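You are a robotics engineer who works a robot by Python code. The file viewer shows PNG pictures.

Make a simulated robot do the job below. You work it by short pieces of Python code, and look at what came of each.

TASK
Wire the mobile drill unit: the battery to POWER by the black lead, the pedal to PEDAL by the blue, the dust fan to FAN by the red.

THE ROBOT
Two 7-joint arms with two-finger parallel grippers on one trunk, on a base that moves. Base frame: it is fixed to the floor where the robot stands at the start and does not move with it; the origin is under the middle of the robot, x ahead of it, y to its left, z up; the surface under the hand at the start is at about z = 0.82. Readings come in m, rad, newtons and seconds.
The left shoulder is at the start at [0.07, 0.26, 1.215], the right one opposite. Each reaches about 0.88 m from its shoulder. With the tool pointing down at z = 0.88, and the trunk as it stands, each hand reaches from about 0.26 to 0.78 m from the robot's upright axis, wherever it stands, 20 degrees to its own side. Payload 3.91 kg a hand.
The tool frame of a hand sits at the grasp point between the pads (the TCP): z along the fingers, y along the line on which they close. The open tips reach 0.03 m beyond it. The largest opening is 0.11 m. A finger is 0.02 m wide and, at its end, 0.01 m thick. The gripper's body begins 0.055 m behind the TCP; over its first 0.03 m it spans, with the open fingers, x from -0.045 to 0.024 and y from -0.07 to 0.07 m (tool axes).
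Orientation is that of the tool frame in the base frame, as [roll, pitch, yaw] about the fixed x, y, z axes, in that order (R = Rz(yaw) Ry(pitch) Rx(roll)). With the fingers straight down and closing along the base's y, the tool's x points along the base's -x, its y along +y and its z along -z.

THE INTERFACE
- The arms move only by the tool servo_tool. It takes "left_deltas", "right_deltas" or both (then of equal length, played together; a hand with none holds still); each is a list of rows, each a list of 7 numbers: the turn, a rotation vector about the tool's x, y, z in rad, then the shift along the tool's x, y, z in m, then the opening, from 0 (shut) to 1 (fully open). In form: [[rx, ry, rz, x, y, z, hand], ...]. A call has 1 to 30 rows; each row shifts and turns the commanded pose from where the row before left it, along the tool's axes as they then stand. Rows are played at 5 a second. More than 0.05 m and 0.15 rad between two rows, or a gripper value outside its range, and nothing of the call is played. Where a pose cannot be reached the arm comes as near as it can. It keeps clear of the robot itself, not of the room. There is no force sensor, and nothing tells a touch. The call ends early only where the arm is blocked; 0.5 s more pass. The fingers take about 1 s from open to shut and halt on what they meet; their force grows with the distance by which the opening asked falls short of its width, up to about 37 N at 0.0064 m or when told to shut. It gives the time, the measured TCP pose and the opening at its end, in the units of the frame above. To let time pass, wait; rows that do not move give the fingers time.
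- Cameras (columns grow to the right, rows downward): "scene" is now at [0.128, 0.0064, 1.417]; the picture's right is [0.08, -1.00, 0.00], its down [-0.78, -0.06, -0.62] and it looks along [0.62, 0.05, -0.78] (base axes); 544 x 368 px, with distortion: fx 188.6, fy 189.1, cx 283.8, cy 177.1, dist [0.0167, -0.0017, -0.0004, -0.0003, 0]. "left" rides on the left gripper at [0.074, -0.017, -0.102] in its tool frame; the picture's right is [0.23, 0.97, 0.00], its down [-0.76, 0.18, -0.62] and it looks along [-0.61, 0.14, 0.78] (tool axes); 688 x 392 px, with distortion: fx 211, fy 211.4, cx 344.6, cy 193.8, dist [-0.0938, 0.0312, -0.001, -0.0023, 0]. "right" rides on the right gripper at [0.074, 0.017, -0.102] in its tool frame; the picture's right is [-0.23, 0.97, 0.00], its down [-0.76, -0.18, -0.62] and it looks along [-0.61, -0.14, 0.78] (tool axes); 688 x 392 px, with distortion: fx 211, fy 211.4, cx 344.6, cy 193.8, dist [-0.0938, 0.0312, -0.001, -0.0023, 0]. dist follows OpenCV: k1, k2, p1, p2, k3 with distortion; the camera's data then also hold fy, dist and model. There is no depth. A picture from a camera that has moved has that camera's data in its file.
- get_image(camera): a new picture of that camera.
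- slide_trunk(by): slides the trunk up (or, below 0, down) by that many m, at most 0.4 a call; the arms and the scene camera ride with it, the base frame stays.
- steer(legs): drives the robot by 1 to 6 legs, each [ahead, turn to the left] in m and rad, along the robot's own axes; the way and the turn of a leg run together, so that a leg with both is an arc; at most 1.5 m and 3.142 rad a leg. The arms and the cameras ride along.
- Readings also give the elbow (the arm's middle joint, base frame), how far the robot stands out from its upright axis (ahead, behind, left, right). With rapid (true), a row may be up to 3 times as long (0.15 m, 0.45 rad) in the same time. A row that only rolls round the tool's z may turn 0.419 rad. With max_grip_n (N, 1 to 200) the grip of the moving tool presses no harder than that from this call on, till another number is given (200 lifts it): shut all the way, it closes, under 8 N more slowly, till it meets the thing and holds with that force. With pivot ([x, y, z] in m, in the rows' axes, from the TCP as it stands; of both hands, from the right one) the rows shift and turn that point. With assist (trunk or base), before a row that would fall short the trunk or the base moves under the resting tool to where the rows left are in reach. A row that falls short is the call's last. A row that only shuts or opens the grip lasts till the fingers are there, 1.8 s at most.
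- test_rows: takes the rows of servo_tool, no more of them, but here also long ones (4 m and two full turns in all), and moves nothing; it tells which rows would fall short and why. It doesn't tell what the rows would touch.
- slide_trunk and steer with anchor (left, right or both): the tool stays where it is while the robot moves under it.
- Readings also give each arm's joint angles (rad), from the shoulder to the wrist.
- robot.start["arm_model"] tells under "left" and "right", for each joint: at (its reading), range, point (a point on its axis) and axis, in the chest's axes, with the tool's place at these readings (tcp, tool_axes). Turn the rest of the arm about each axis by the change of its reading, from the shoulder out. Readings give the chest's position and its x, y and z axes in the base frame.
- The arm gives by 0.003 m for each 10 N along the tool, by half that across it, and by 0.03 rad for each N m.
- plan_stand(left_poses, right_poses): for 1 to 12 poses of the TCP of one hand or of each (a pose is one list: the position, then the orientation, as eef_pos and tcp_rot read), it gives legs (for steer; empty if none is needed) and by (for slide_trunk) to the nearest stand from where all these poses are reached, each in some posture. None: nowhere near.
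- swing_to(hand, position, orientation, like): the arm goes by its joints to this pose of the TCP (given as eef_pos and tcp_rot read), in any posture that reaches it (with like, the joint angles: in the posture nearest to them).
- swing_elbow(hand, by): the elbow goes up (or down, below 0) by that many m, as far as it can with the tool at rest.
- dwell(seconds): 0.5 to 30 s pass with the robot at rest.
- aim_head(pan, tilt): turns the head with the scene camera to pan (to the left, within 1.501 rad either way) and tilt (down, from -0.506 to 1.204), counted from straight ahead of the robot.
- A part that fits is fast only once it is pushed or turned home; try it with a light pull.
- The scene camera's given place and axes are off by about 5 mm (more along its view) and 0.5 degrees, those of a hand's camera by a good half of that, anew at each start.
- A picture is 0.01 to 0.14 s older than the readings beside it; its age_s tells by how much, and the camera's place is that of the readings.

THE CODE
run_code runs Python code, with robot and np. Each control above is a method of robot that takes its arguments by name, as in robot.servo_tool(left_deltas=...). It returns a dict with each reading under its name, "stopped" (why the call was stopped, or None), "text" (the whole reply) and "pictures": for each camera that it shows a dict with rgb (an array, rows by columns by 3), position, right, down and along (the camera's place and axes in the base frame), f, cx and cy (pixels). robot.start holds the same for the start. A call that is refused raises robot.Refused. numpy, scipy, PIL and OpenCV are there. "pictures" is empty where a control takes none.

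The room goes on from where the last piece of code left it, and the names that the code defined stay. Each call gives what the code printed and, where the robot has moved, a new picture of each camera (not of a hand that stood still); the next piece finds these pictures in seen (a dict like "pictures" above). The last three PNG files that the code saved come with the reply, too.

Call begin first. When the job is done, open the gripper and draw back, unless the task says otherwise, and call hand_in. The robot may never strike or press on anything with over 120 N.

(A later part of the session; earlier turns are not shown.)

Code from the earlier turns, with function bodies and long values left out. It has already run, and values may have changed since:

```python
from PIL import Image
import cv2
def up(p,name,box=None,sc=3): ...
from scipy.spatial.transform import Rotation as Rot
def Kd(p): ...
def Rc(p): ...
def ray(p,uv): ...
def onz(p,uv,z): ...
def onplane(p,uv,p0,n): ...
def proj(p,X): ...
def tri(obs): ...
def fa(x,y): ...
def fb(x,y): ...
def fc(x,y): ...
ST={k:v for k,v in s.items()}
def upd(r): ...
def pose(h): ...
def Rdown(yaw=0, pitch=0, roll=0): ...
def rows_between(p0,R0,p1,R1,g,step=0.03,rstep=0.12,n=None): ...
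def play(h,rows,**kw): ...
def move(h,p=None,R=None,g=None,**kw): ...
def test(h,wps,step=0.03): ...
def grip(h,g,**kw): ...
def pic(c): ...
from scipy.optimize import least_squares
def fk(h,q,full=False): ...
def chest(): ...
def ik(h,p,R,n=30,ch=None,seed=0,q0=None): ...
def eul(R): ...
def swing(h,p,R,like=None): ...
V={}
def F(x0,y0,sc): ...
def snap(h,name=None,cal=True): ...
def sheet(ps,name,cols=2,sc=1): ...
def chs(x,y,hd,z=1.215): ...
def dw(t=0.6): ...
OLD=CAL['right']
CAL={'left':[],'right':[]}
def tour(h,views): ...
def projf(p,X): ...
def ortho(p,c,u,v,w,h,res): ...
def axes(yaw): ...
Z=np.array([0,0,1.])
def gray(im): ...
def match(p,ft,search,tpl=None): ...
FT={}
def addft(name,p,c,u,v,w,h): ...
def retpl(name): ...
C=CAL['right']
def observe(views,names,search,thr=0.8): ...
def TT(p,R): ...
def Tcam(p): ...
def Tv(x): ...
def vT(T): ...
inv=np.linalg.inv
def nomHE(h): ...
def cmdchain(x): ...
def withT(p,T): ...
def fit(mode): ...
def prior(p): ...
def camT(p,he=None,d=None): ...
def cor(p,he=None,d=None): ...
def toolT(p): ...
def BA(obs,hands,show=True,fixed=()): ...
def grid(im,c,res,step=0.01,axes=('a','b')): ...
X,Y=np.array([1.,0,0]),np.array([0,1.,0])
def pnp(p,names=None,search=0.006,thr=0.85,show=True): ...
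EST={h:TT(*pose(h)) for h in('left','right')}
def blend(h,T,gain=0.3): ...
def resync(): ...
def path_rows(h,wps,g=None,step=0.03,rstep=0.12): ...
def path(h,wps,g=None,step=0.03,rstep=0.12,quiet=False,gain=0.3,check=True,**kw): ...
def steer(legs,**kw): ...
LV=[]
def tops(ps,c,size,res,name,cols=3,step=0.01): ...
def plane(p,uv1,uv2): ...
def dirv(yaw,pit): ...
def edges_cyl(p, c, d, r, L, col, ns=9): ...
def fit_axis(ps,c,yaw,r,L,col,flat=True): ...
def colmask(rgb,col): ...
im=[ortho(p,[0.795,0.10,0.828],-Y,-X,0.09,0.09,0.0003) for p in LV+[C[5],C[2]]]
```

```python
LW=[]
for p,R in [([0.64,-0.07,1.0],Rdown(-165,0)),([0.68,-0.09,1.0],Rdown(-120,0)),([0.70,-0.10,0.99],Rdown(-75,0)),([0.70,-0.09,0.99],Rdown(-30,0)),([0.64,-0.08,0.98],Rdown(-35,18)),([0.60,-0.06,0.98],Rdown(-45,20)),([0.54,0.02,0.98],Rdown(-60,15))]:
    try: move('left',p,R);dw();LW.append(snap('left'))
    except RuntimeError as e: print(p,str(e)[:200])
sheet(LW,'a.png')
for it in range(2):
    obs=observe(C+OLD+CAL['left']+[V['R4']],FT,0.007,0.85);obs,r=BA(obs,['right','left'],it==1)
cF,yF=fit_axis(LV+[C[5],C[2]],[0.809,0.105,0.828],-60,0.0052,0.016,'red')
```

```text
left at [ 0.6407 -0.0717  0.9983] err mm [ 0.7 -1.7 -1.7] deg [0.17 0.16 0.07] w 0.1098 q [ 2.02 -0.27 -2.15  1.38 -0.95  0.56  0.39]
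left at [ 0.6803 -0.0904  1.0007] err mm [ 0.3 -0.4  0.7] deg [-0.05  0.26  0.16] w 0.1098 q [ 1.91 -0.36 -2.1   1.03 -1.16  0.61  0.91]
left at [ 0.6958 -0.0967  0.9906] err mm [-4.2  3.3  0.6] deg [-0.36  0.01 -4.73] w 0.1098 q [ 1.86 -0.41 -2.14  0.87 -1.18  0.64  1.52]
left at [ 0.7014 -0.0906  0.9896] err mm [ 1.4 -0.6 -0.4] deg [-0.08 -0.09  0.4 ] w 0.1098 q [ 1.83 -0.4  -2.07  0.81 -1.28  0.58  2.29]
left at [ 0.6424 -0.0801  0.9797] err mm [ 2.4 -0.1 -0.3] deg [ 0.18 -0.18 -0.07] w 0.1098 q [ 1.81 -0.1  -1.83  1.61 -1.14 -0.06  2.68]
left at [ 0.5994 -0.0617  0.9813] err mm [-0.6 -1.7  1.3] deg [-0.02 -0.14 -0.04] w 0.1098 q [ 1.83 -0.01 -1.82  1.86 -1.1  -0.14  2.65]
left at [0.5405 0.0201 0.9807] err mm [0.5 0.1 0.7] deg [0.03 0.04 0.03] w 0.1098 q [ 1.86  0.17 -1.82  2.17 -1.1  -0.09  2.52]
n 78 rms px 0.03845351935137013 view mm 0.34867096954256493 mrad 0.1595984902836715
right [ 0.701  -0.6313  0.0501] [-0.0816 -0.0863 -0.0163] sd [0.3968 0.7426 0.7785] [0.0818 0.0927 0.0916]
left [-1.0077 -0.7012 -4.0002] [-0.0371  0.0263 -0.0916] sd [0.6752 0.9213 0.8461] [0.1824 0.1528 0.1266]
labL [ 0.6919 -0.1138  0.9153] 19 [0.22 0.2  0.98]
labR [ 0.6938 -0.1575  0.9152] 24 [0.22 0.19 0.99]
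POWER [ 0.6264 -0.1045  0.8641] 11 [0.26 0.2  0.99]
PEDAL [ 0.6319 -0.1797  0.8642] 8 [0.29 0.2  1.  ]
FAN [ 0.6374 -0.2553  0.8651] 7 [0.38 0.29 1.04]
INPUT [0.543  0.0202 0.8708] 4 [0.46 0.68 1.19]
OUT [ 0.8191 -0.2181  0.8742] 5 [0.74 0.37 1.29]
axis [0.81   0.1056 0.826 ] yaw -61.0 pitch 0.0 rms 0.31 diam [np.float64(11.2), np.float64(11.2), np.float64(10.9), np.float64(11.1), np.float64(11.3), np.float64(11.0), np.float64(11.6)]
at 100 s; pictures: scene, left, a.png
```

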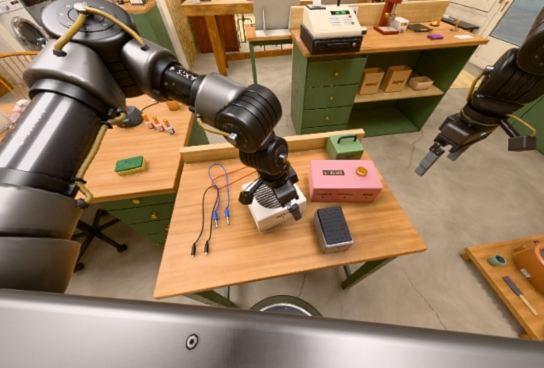

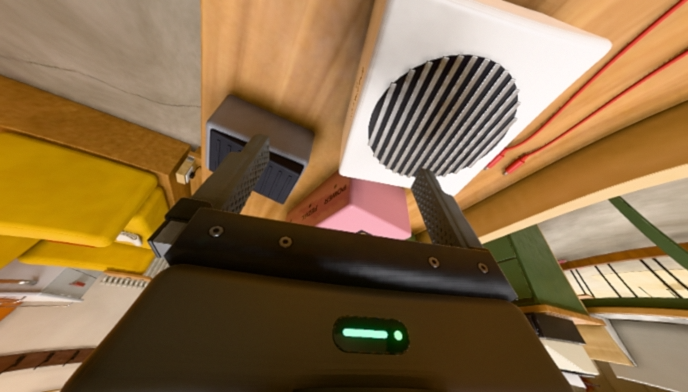

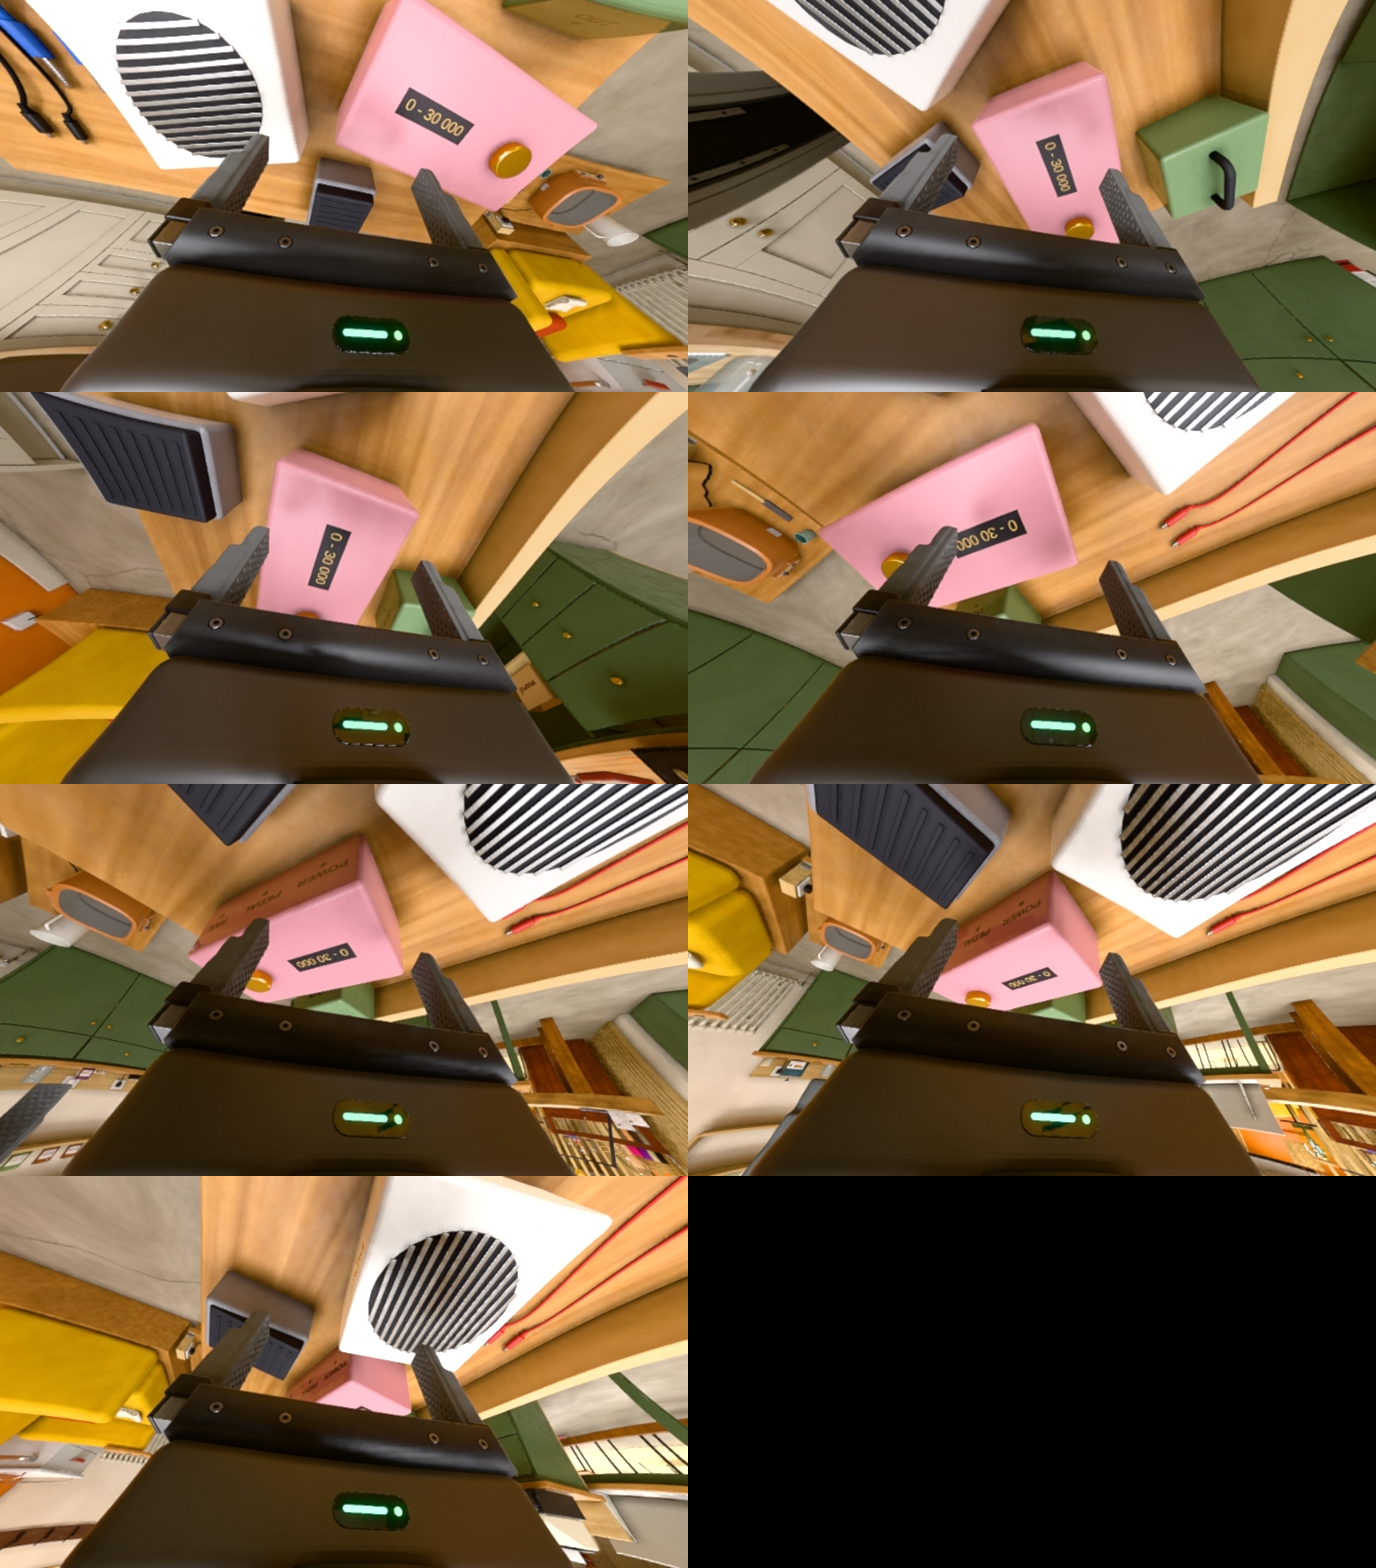

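```python
move('left',[0.70,0.10,1.0],Rdown(-61,0))
move('left',[0.81,0.1056,0.93],Rdown(-61,0));dw();a0=snap('left',cal=False)
grip('left',0.22);dw();a1=snap('left',cal=False)
move('left',[0.81,0.1056,0.872],Rdown(-61,0),step=0.015);dw();a2=snap('left',cal=False)
def tool2img(p,pts):
    T=toolT(p);return projf(cor(p),np.atleast_2d(pts)@T[:3,:3].T+T[:3,3])[0]
def mark(p,uvs,box,sc,name=None,col=(0,255,0)):
    im=np.array(Image.fromarray(p['rgb']).crop(box).resize((int((box[2]-box[0])*sc),int((box[3]-box[1])*sc)),Image.BICUBIC))
    for u,v in np.atleast_2d(uvs) if len(uvs) else []:
        cv2.drawMarker(im,(int(round((u-box[0]+.5)*sc-.5)),int(round((v-box[1]+.5)*sc-.5))),col,cv2.MARKER_CROSS,9,1)
    if name: Image.fromarray(im).save(name)
    return im
def fing(w): return [[x,y,0.03] for x in(-0.01,0.01) for y in(-w/2,w/2)]
mark(a0,tool2img(a0,fing(0.1098)),(220,100,480,220),5,'a.png')
mark(a2,tool2img(a2,fing(ST['left_grip_width'])),(270,70,430,220),7,'b.png')
T=toolT(a2);print('tool',T[:3,3],'plug in tool',inv(T)@np.r_[cF,1])
```

```text
left at [0.7011 0.1009 1.0005] err mm [1.1 0.9 0.5] deg [0.12 0.03 0.06] w 0.1098 q [ 1.91  0.15 -2.    1.46 -1.23  0.37  1.81]
left at [0.8115 0.1042 0.93  ] err mm [ 1.5 -1.4  0. ] deg [ 0.05 -0.21 -0.05] w 0.1098 q [ 1.69 -0.15 -2.38  0.63 -1.12  0.72  1.41]
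width 0.0243
left at [0.8106 0.1042 0.8707] err mm [ 0.6 -1.4 -1.3] deg [ 0.04 -0.08  0.12] w 0.0243 q [ 1.57 -0.18 -2.43  0.53 -1.04  0.71  1.42]
tool [0.811  0.1042 0.8715] plug in tool [ 0.0016 -0.0004  0.0455  1.    ]
at 107 s; pictures: scene, left, a.png, b.png
```

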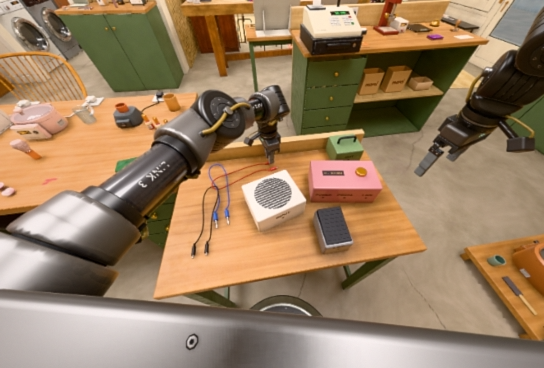

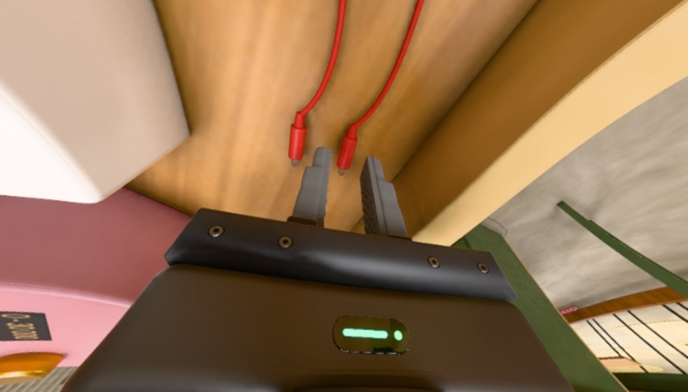

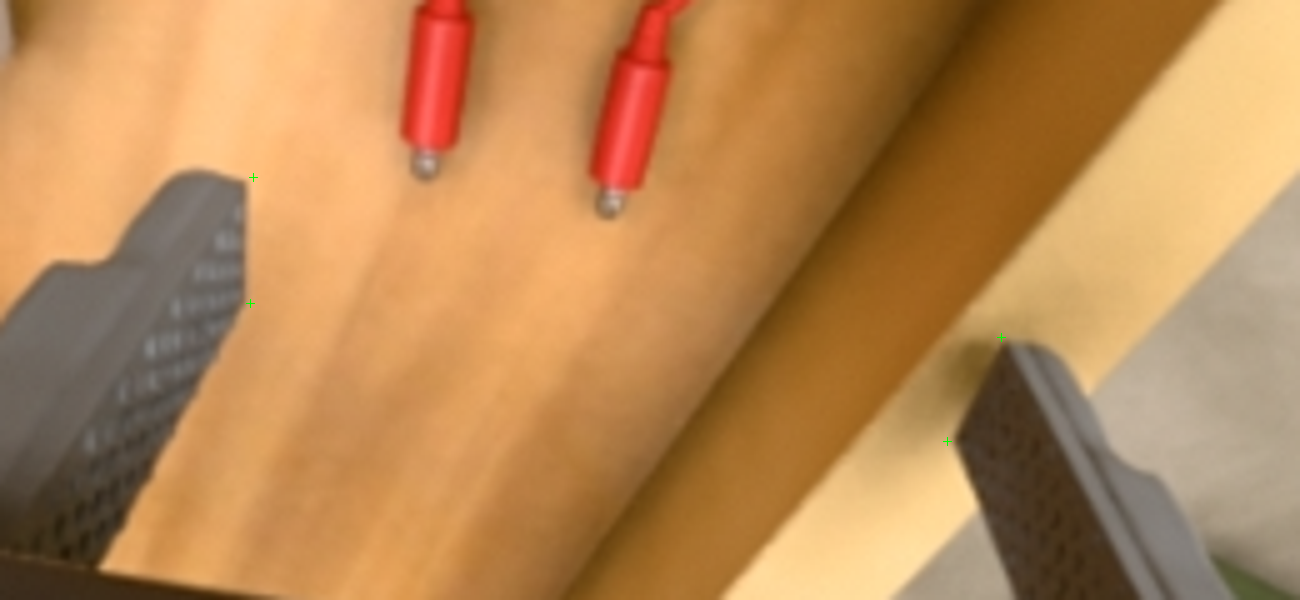

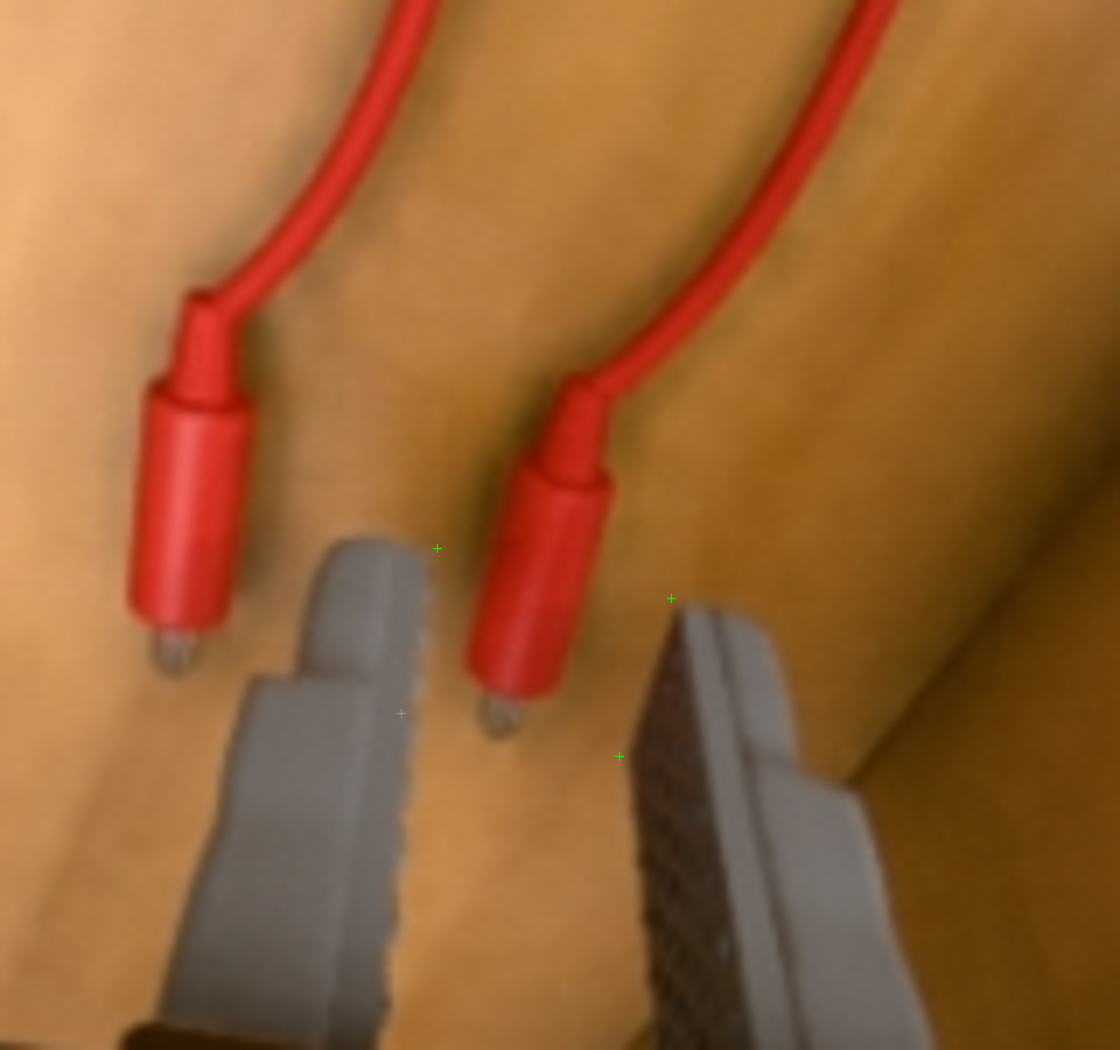

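```python
def rel(h,dw_=(0,0,0),drot=None,g=None,step=0.01,**kw):
    T=EST[h];R=T[:3,:3] if drot is None else Rot.from_rotvec(drot).as_matrix()@T[:3,:3]
    return move(h,T[:3,3]+np.array(dw_),R,g=g,step=step,gain=0.1,**kw)
rel('left',[0,0,-0.0195],step=0.007);dw();b0=snap('left',cal=False)
grip('left',0.0,max_grip_n=25);dw();b1=snap('left',cal=False)
rel('left',[0,0,0.03]);dw();b2=snap('left',cal=False)
sheet([mark(b,[],(290,90,410,220),3.8) for b in(b0,b1,b2)],'a.png',3)
```

```text
left at [0.8097 0.1053 0.8524] err mm [-0.5  0.1  0.3] deg [ 0.14 -0.13 -0.03] w 0.0243 q [ 1.53 -0.2  -2.48  0.5  -0.99  0.73  1.45]
width 0.0108
left at [0.809  0.1051 0.8825] err mm [-1.1 -0.1  0.4] deg [-0.13  0.22  0.09] w 0.0108 q [ 1.6  -0.17 -2.42  0.56 -1.05  0.71  1.42]
at 113 s; pictures: scene, left, a.png
```

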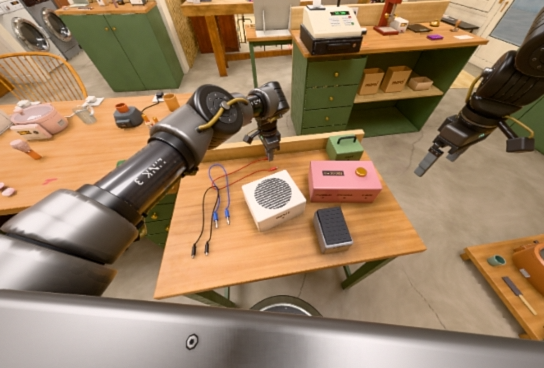

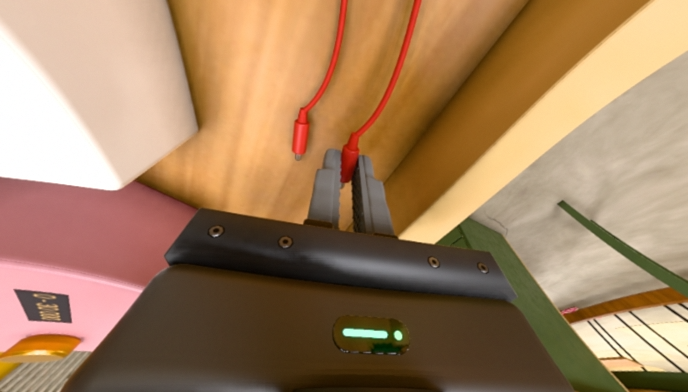

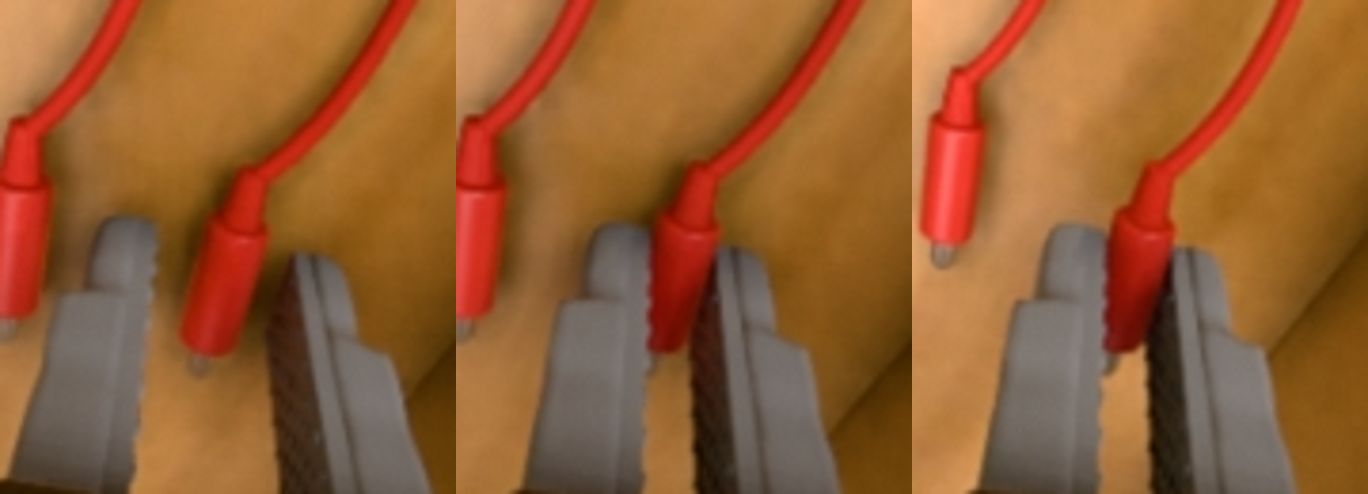

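```python
path('left',[([0.78,0.15,0.96],None),([0.72,0.24,1.04],None),([0.65,0.33,1.085],None)],step=0.02);dw()
def scn(box=(130,110,440,310),sc=4,name='a.png'):
    p=pic('scene');up(p,name,box,sc);return p
scn((130,60,360,290),5)
up(snap('left',cal=False),'b.png',(150,0,550,240),3)
```

```text
left at [0.6511 0.3308 1.0846] err mm [ 1.1  0.8 -0.4] deg [-0.09  0.14  0.08] w 0.0108 q [ 2.22  0.68 -2.17  1.78 -1.31  0.44  1.52]
at 118 s; pictures: scene, left, a.png, b.png
```

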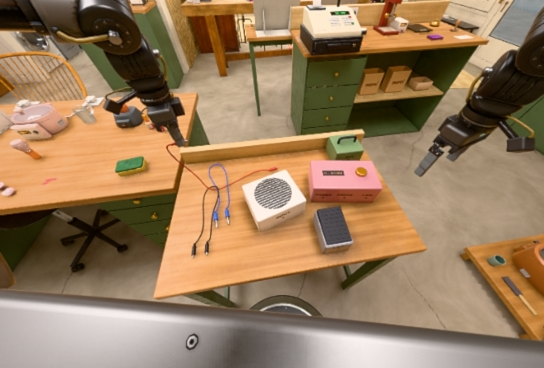

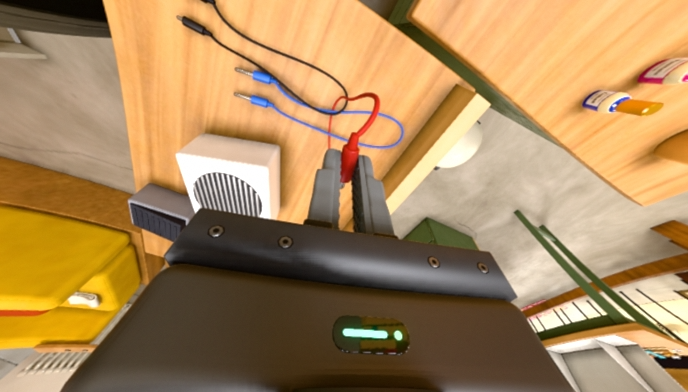

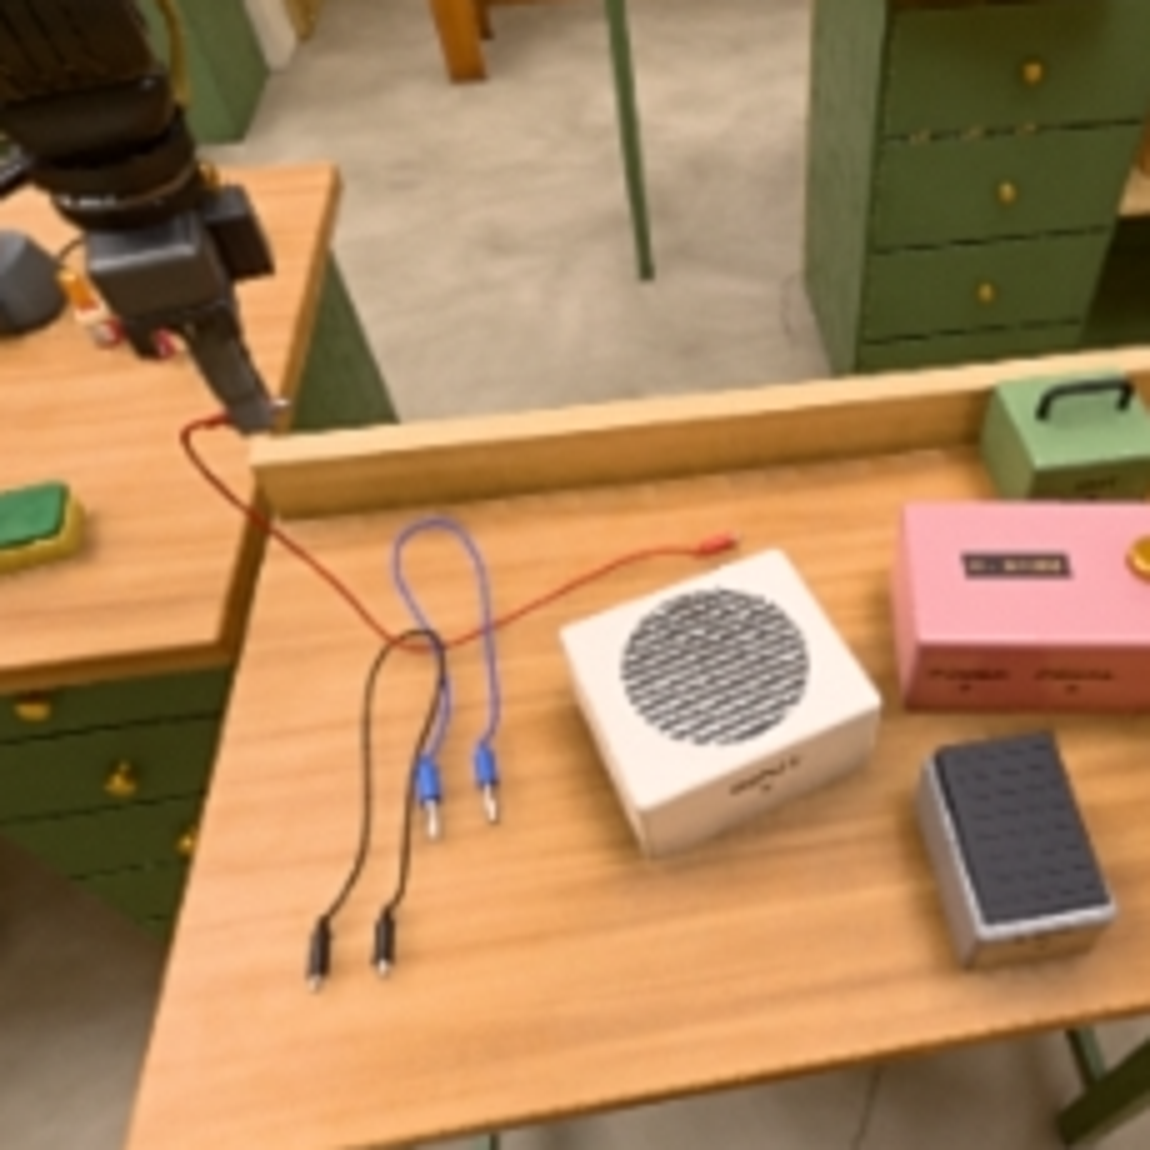

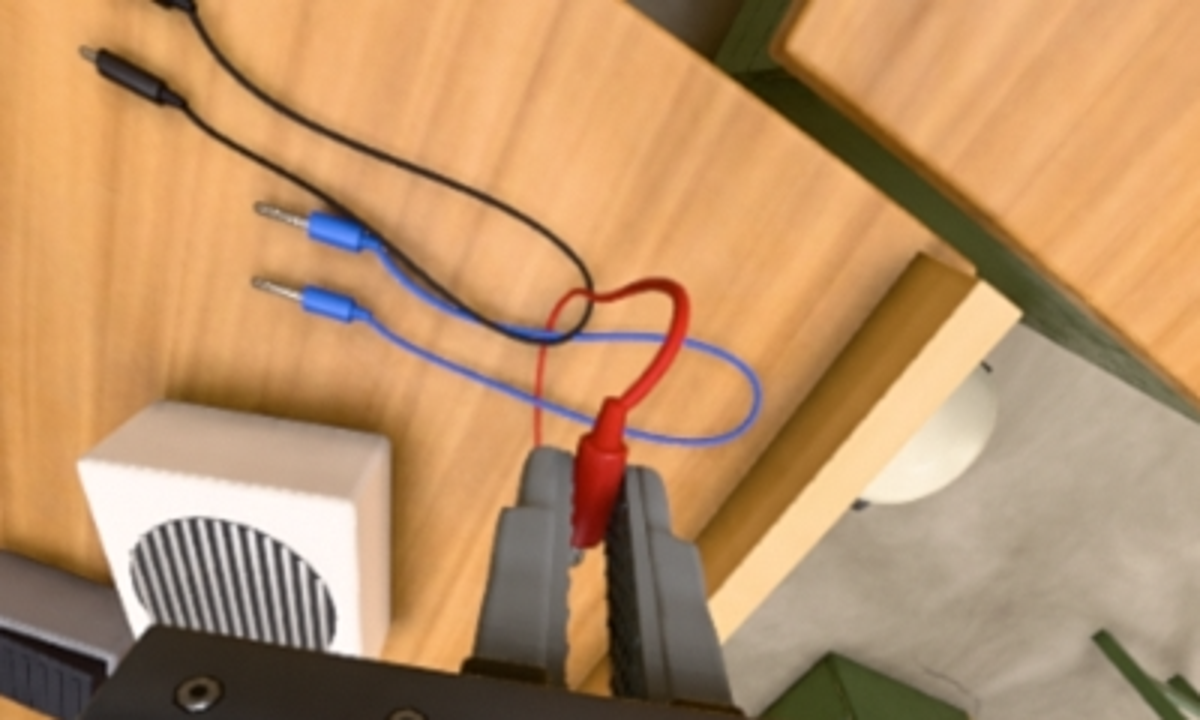

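```python
def trunk(by,**kw):
    r=upd(robot.slide_trunk(by=by,**kw));resync();print('trunk',ST['trunk travel left (down, up)'],ST['chest position']);return r
path('left',[([0.66,0.31,1.2],None)],step=0.015);dw()
a=snap('left',cal=False);s1=pic('scene')
trunk(0.1);dw();b=snap('left',cal=False);s2=pic('scene')
sheet([mark(p,[],(240,40,460,220),3) for p in(a,b)],'a.png');sheet([mark(p,[],(130,60,330,290),3.4) for p in(s1,s2)],'b.png')
```

```text
left at [0.6583 0.3112 1.2005] err mm [-1.7  1.2  0.5] deg [ 0.06 -0.11 -0.06] w 0.0108 q [ 2.46  0.5  -2.3   1.61 -1.35  0.74  1.41]
trunk [-0.822, 0.118] [0.1292, 0.0001, 1.3097]
at 124 s; pictures: scene, right, left, a.png, b.png
```

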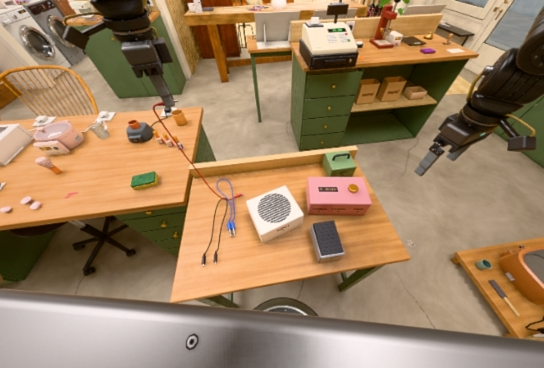

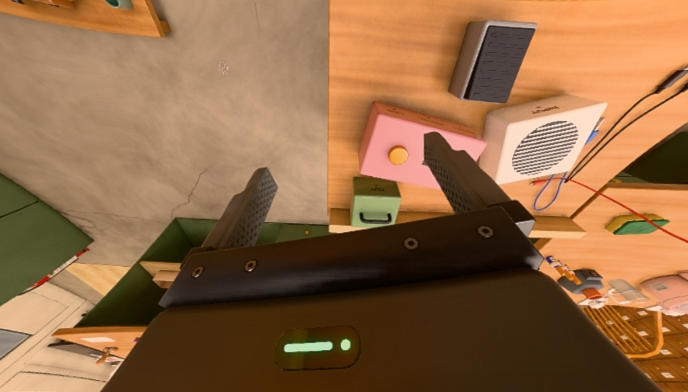

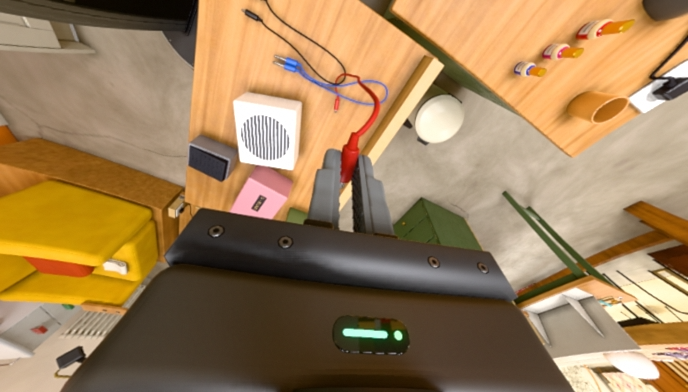

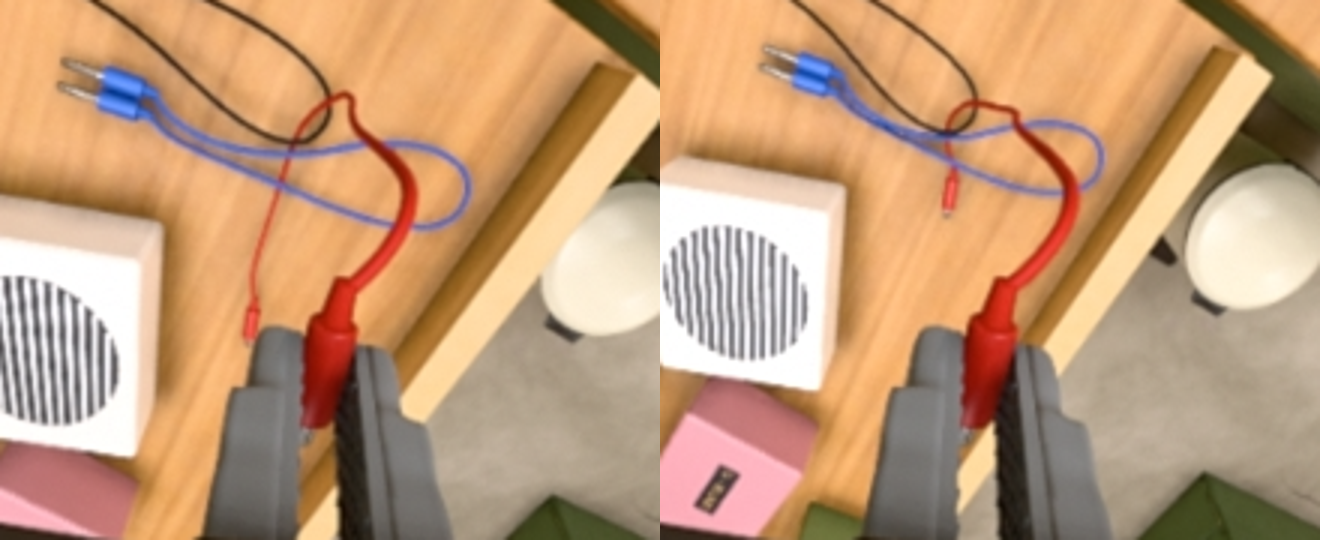

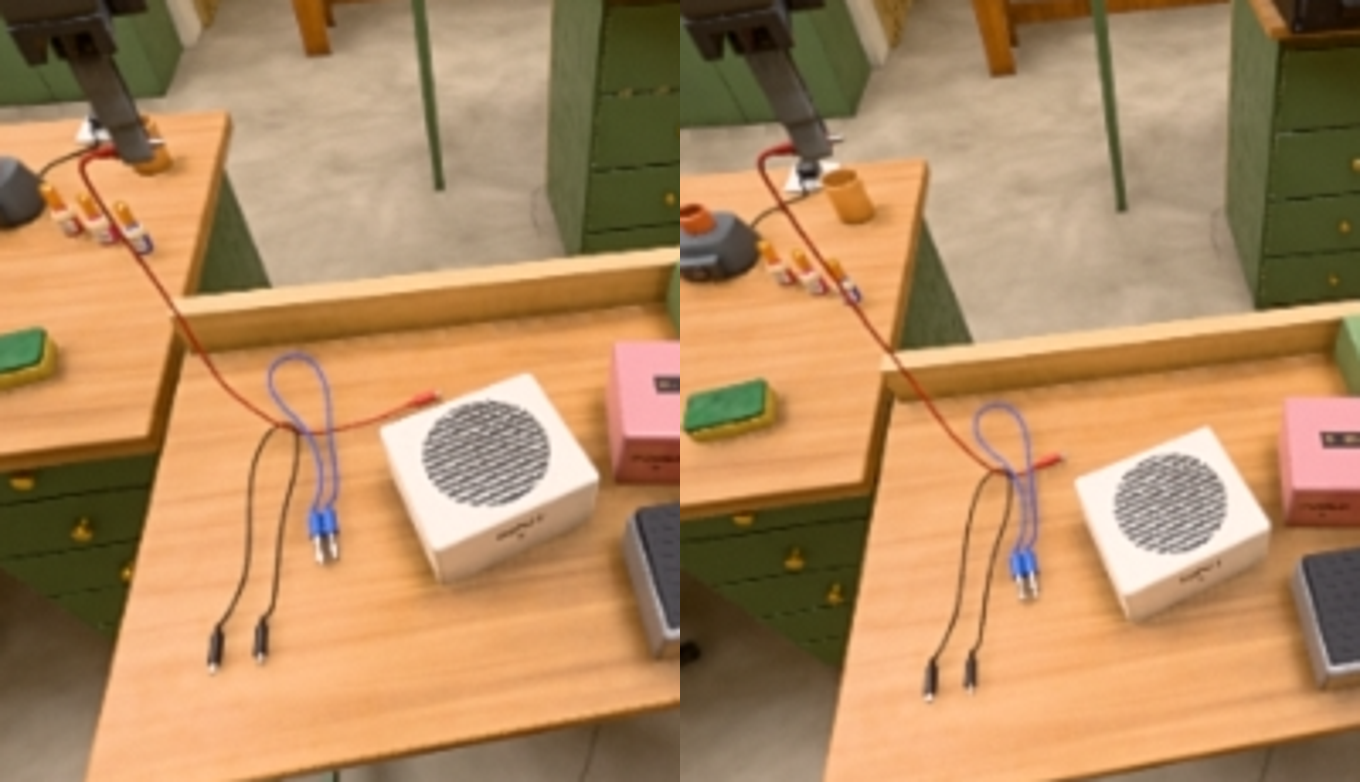

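```python
ims=[];sc_=[]
for z in (1.35,1.40):
    path('left',[([0.66,0.31,z],None)],step=0.008);dw();ims.append(snap('left',cal=False));sc_.append(pic('scene'))
trunk(0.06);dw();ims.append(snap('left',cal=False));sc_.append(pic('scene'))
sheet([mark(p,[],(270,20,420,200),3) for p in ims],'a.png',3);sheet([mark(p,[],(130,40,280,300),3) for p in sc_],'b.png',3)
```

```text
left at [0.6591 0.3055 1.351 ] err mm [-0.9 -4.5  1. ] deg [ 0.16 -0.04  0.  ] w 0.0108 q [ 2.56  0.4  -2.42  1.5  -1.34  0.9   1.32]
left at [0.6603 0.3097 1.3993] err mm [ 0.3 -0.3 -0.7] deg [0.28 0.13 0.11] w 0.0108 q [ 2.63  0.27 -2.58  1.35 -1.37  1.08  1.14]
trunk [-0.882, 0.058] [0.1294, -0.0003, 1.372]
at 132 s; pictures: scene, right, left, a.png, b.png
```

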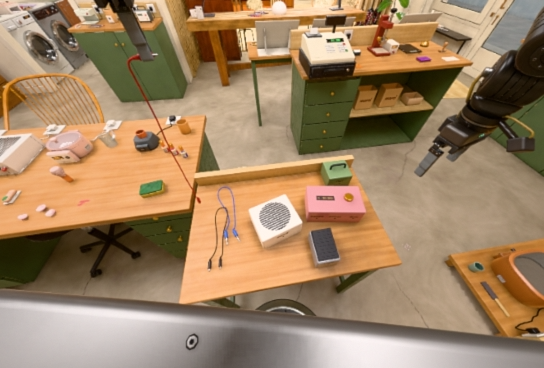

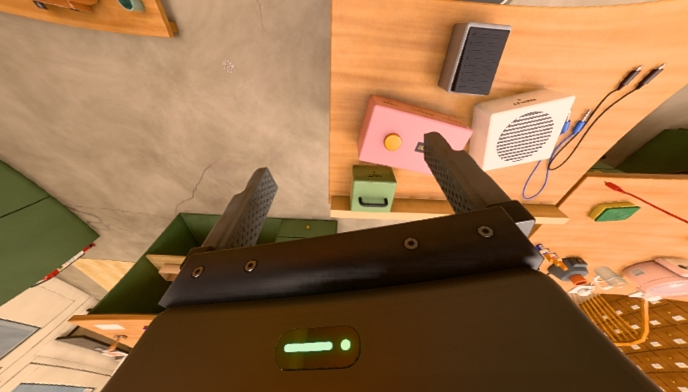

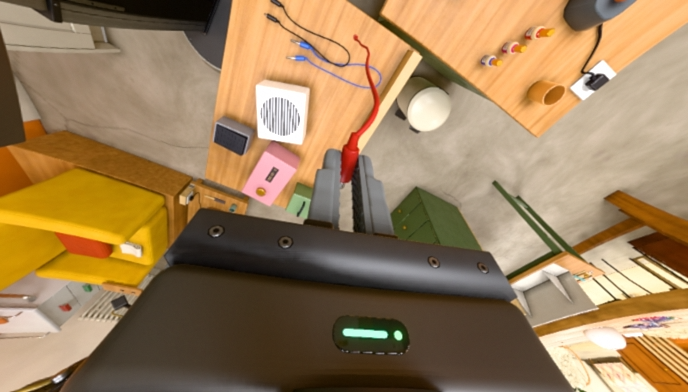

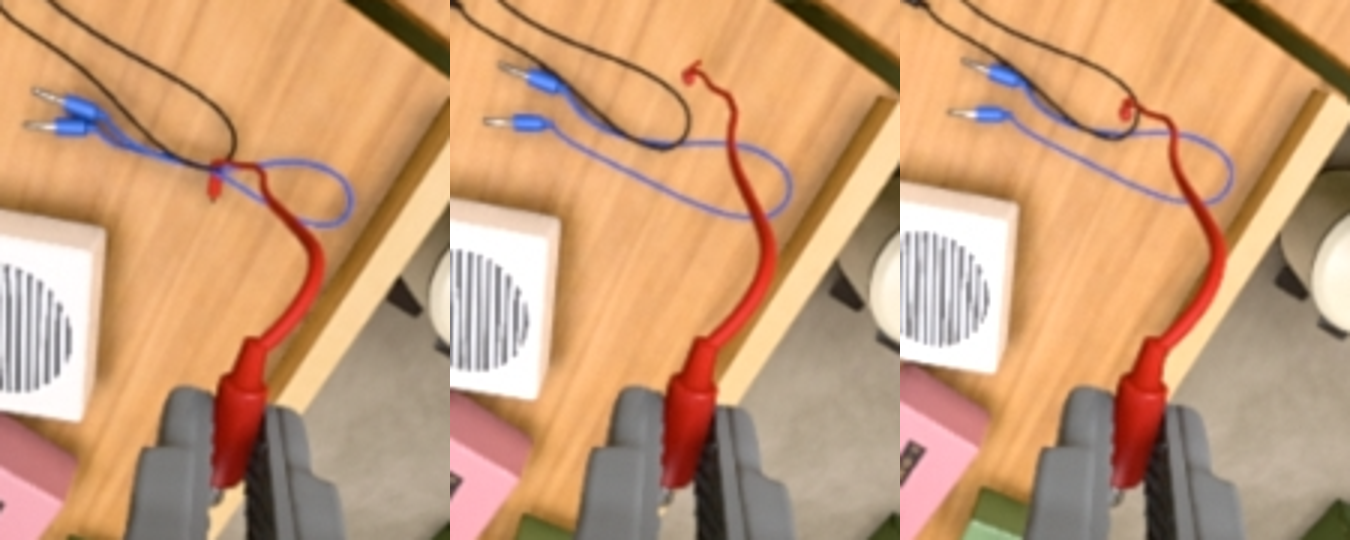

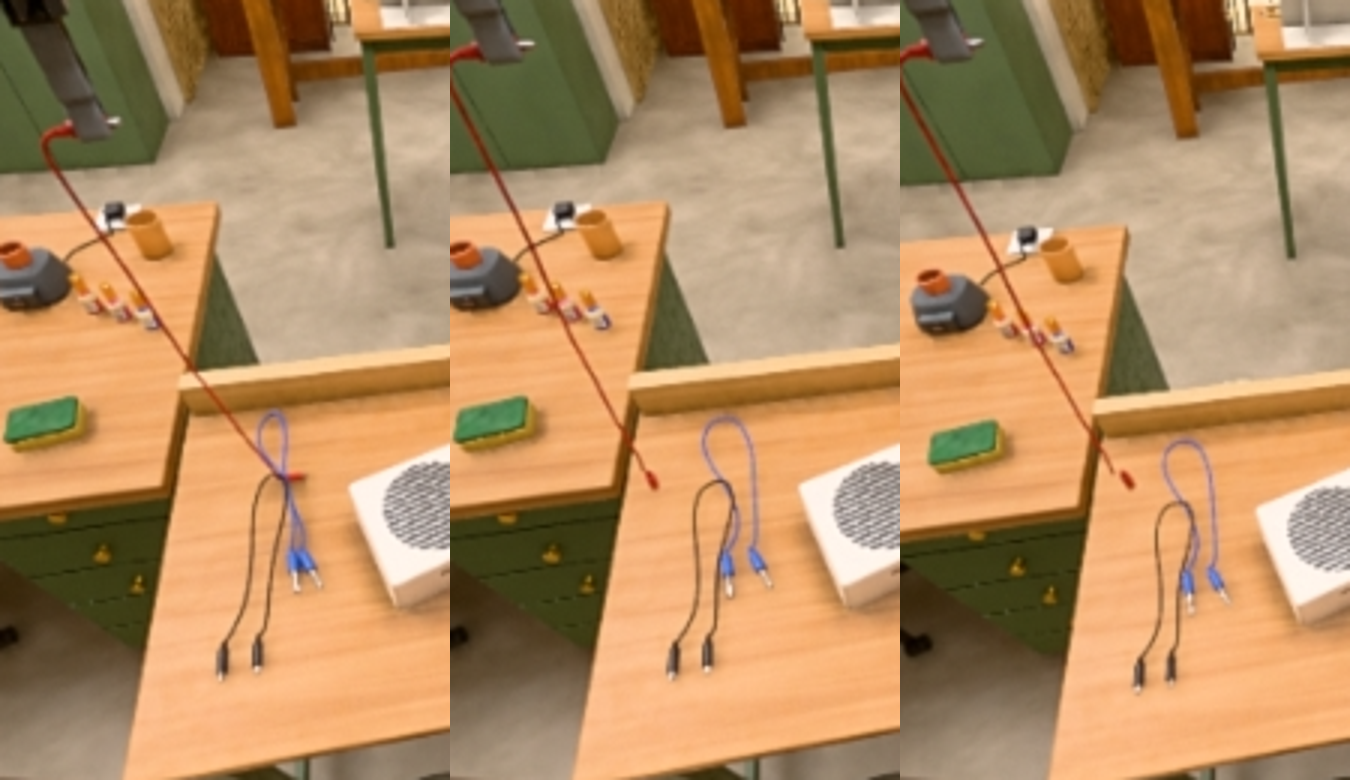

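```python
dw(6)
a=snap('right',cal=False);b=pic('scene');c=snap('left',cal=False)
sheet([mark(a,[],(560,120,688,248),5),mark(b,[],(150,130,278,258),5),mark(c,[],(290,10,418,138),5)],'a.png',3,0.72)
```

```text
at 143 s; pictures: scene, a.png
```

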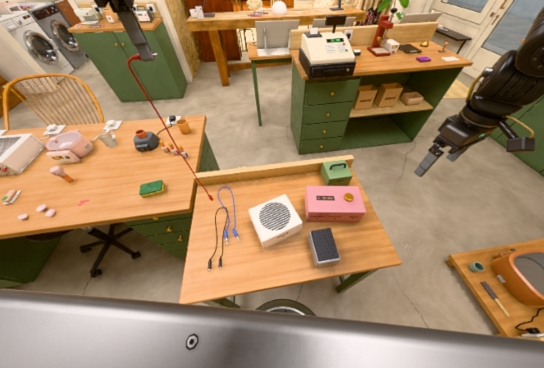

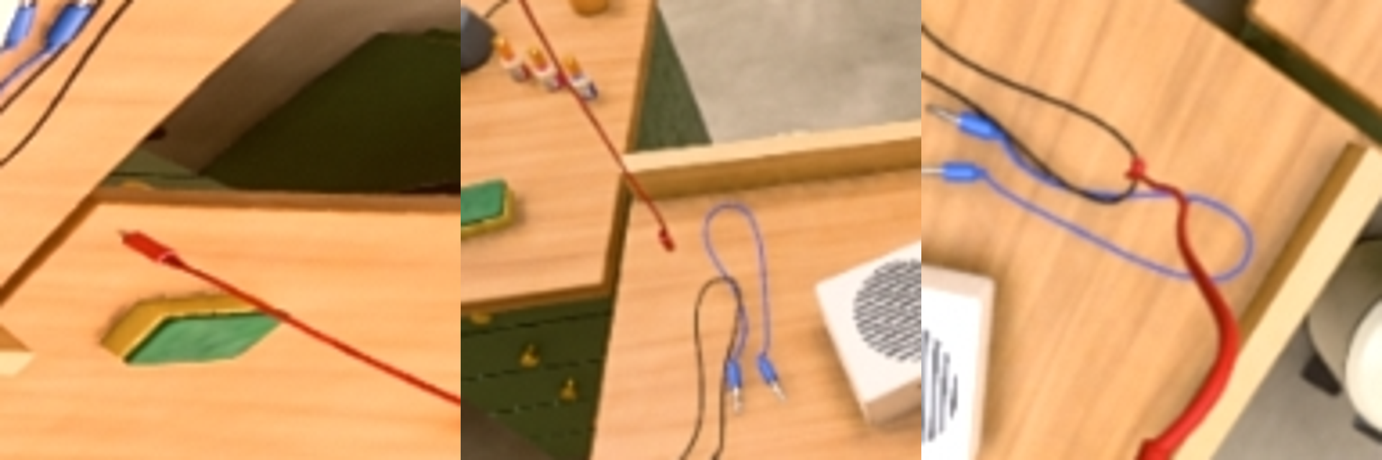

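```python
print(tri([(cor(a),(593.3,185.3)),(b,(208.6,199.4))]),pose('left')[0])
steer([[-0.13,0]])
R80=Rdown(-78)
wp=[([0.50,0.15,1.45],R80),([0.50,-0.06,1.44],R80)]
test('left',wp)
```

```text
(array([0.6437, 0.3435, 0.9194]), [array([ 0.1, -1.2]), array([-0.1, -0.8])]) [0.6597 0.3076 1.4597]
base [-0.0026, -0.0027, 0.001]
left hand would fall short: row 2 (row 2: the arm would meet the robot's body; short by 0.031 m and 0.0 rad; no clear posture reaches the last pose from here; it does with the base 0.1 m ahead and 0.0 to the left; it does with the tool turned by [-0.052, 0.262, 0.0] rad about the base axes; with assist the robot looks for a place from which the rows are in reach)
at 147 s; pictures: scene, right, left
```

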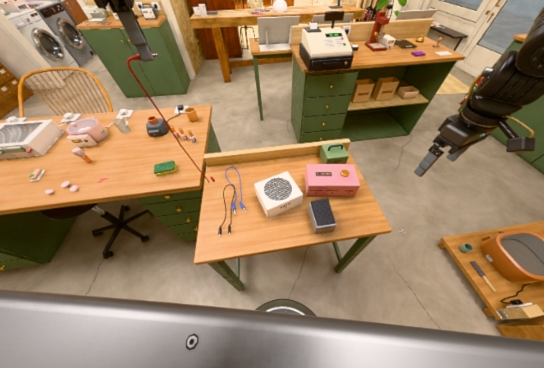

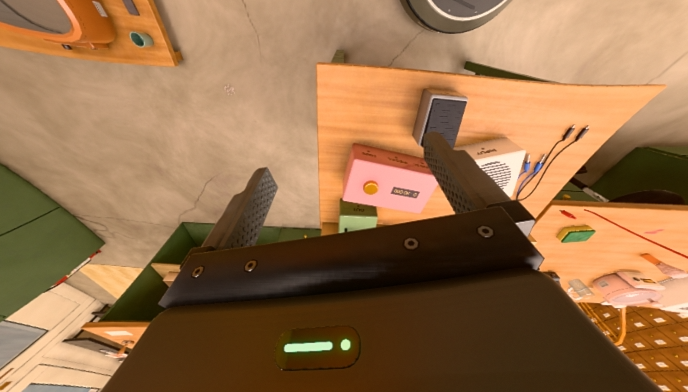

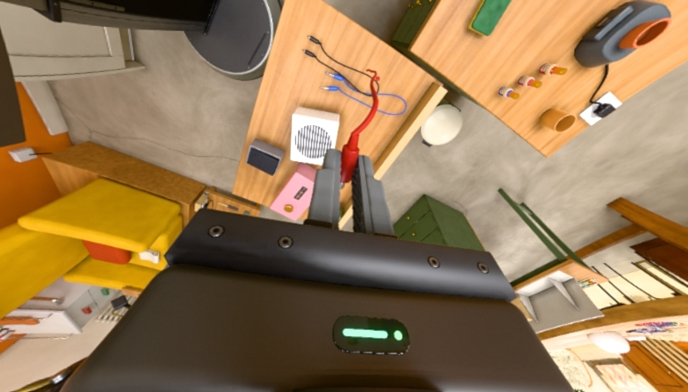

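```python
trunk(0.04)
move('left',[0.47,0.22,1.48],Rdown(-53),step=0.015)
steer([[0,np.radians(-25)]])
print(pose('left')[0])
move('left',[0.495,-0.07,1.42],R80,step=0.012)
dw(5);scn((200,60,400,300),4)
```

```text
trunk [-0.922, 0.018] [-0.0004, -0.0005, 1.4101]
left at [0.4684 0.2185 1.4813] err mm [-1.6 -1.5  1.3] deg [-0.01  0.11 -0.09] w 0.0108 q [ 2.66  0.35 -2.24  1.7  -1.29  0.97  1.78]
base [-0.0015, -0.0008, -0.428]
[0.5165 0.0027 1.4813]
left at [ 0.4968 -0.0688  1.4205] err mm [1.8 1.2 0.5] deg [-0.24  0.04  0.27] w 0.0108 q [ 2.49  0.28 -2.08  1.75 -1.2   0.82  2.05]
at 164 s; pictures: scene, right, left, a.png
```

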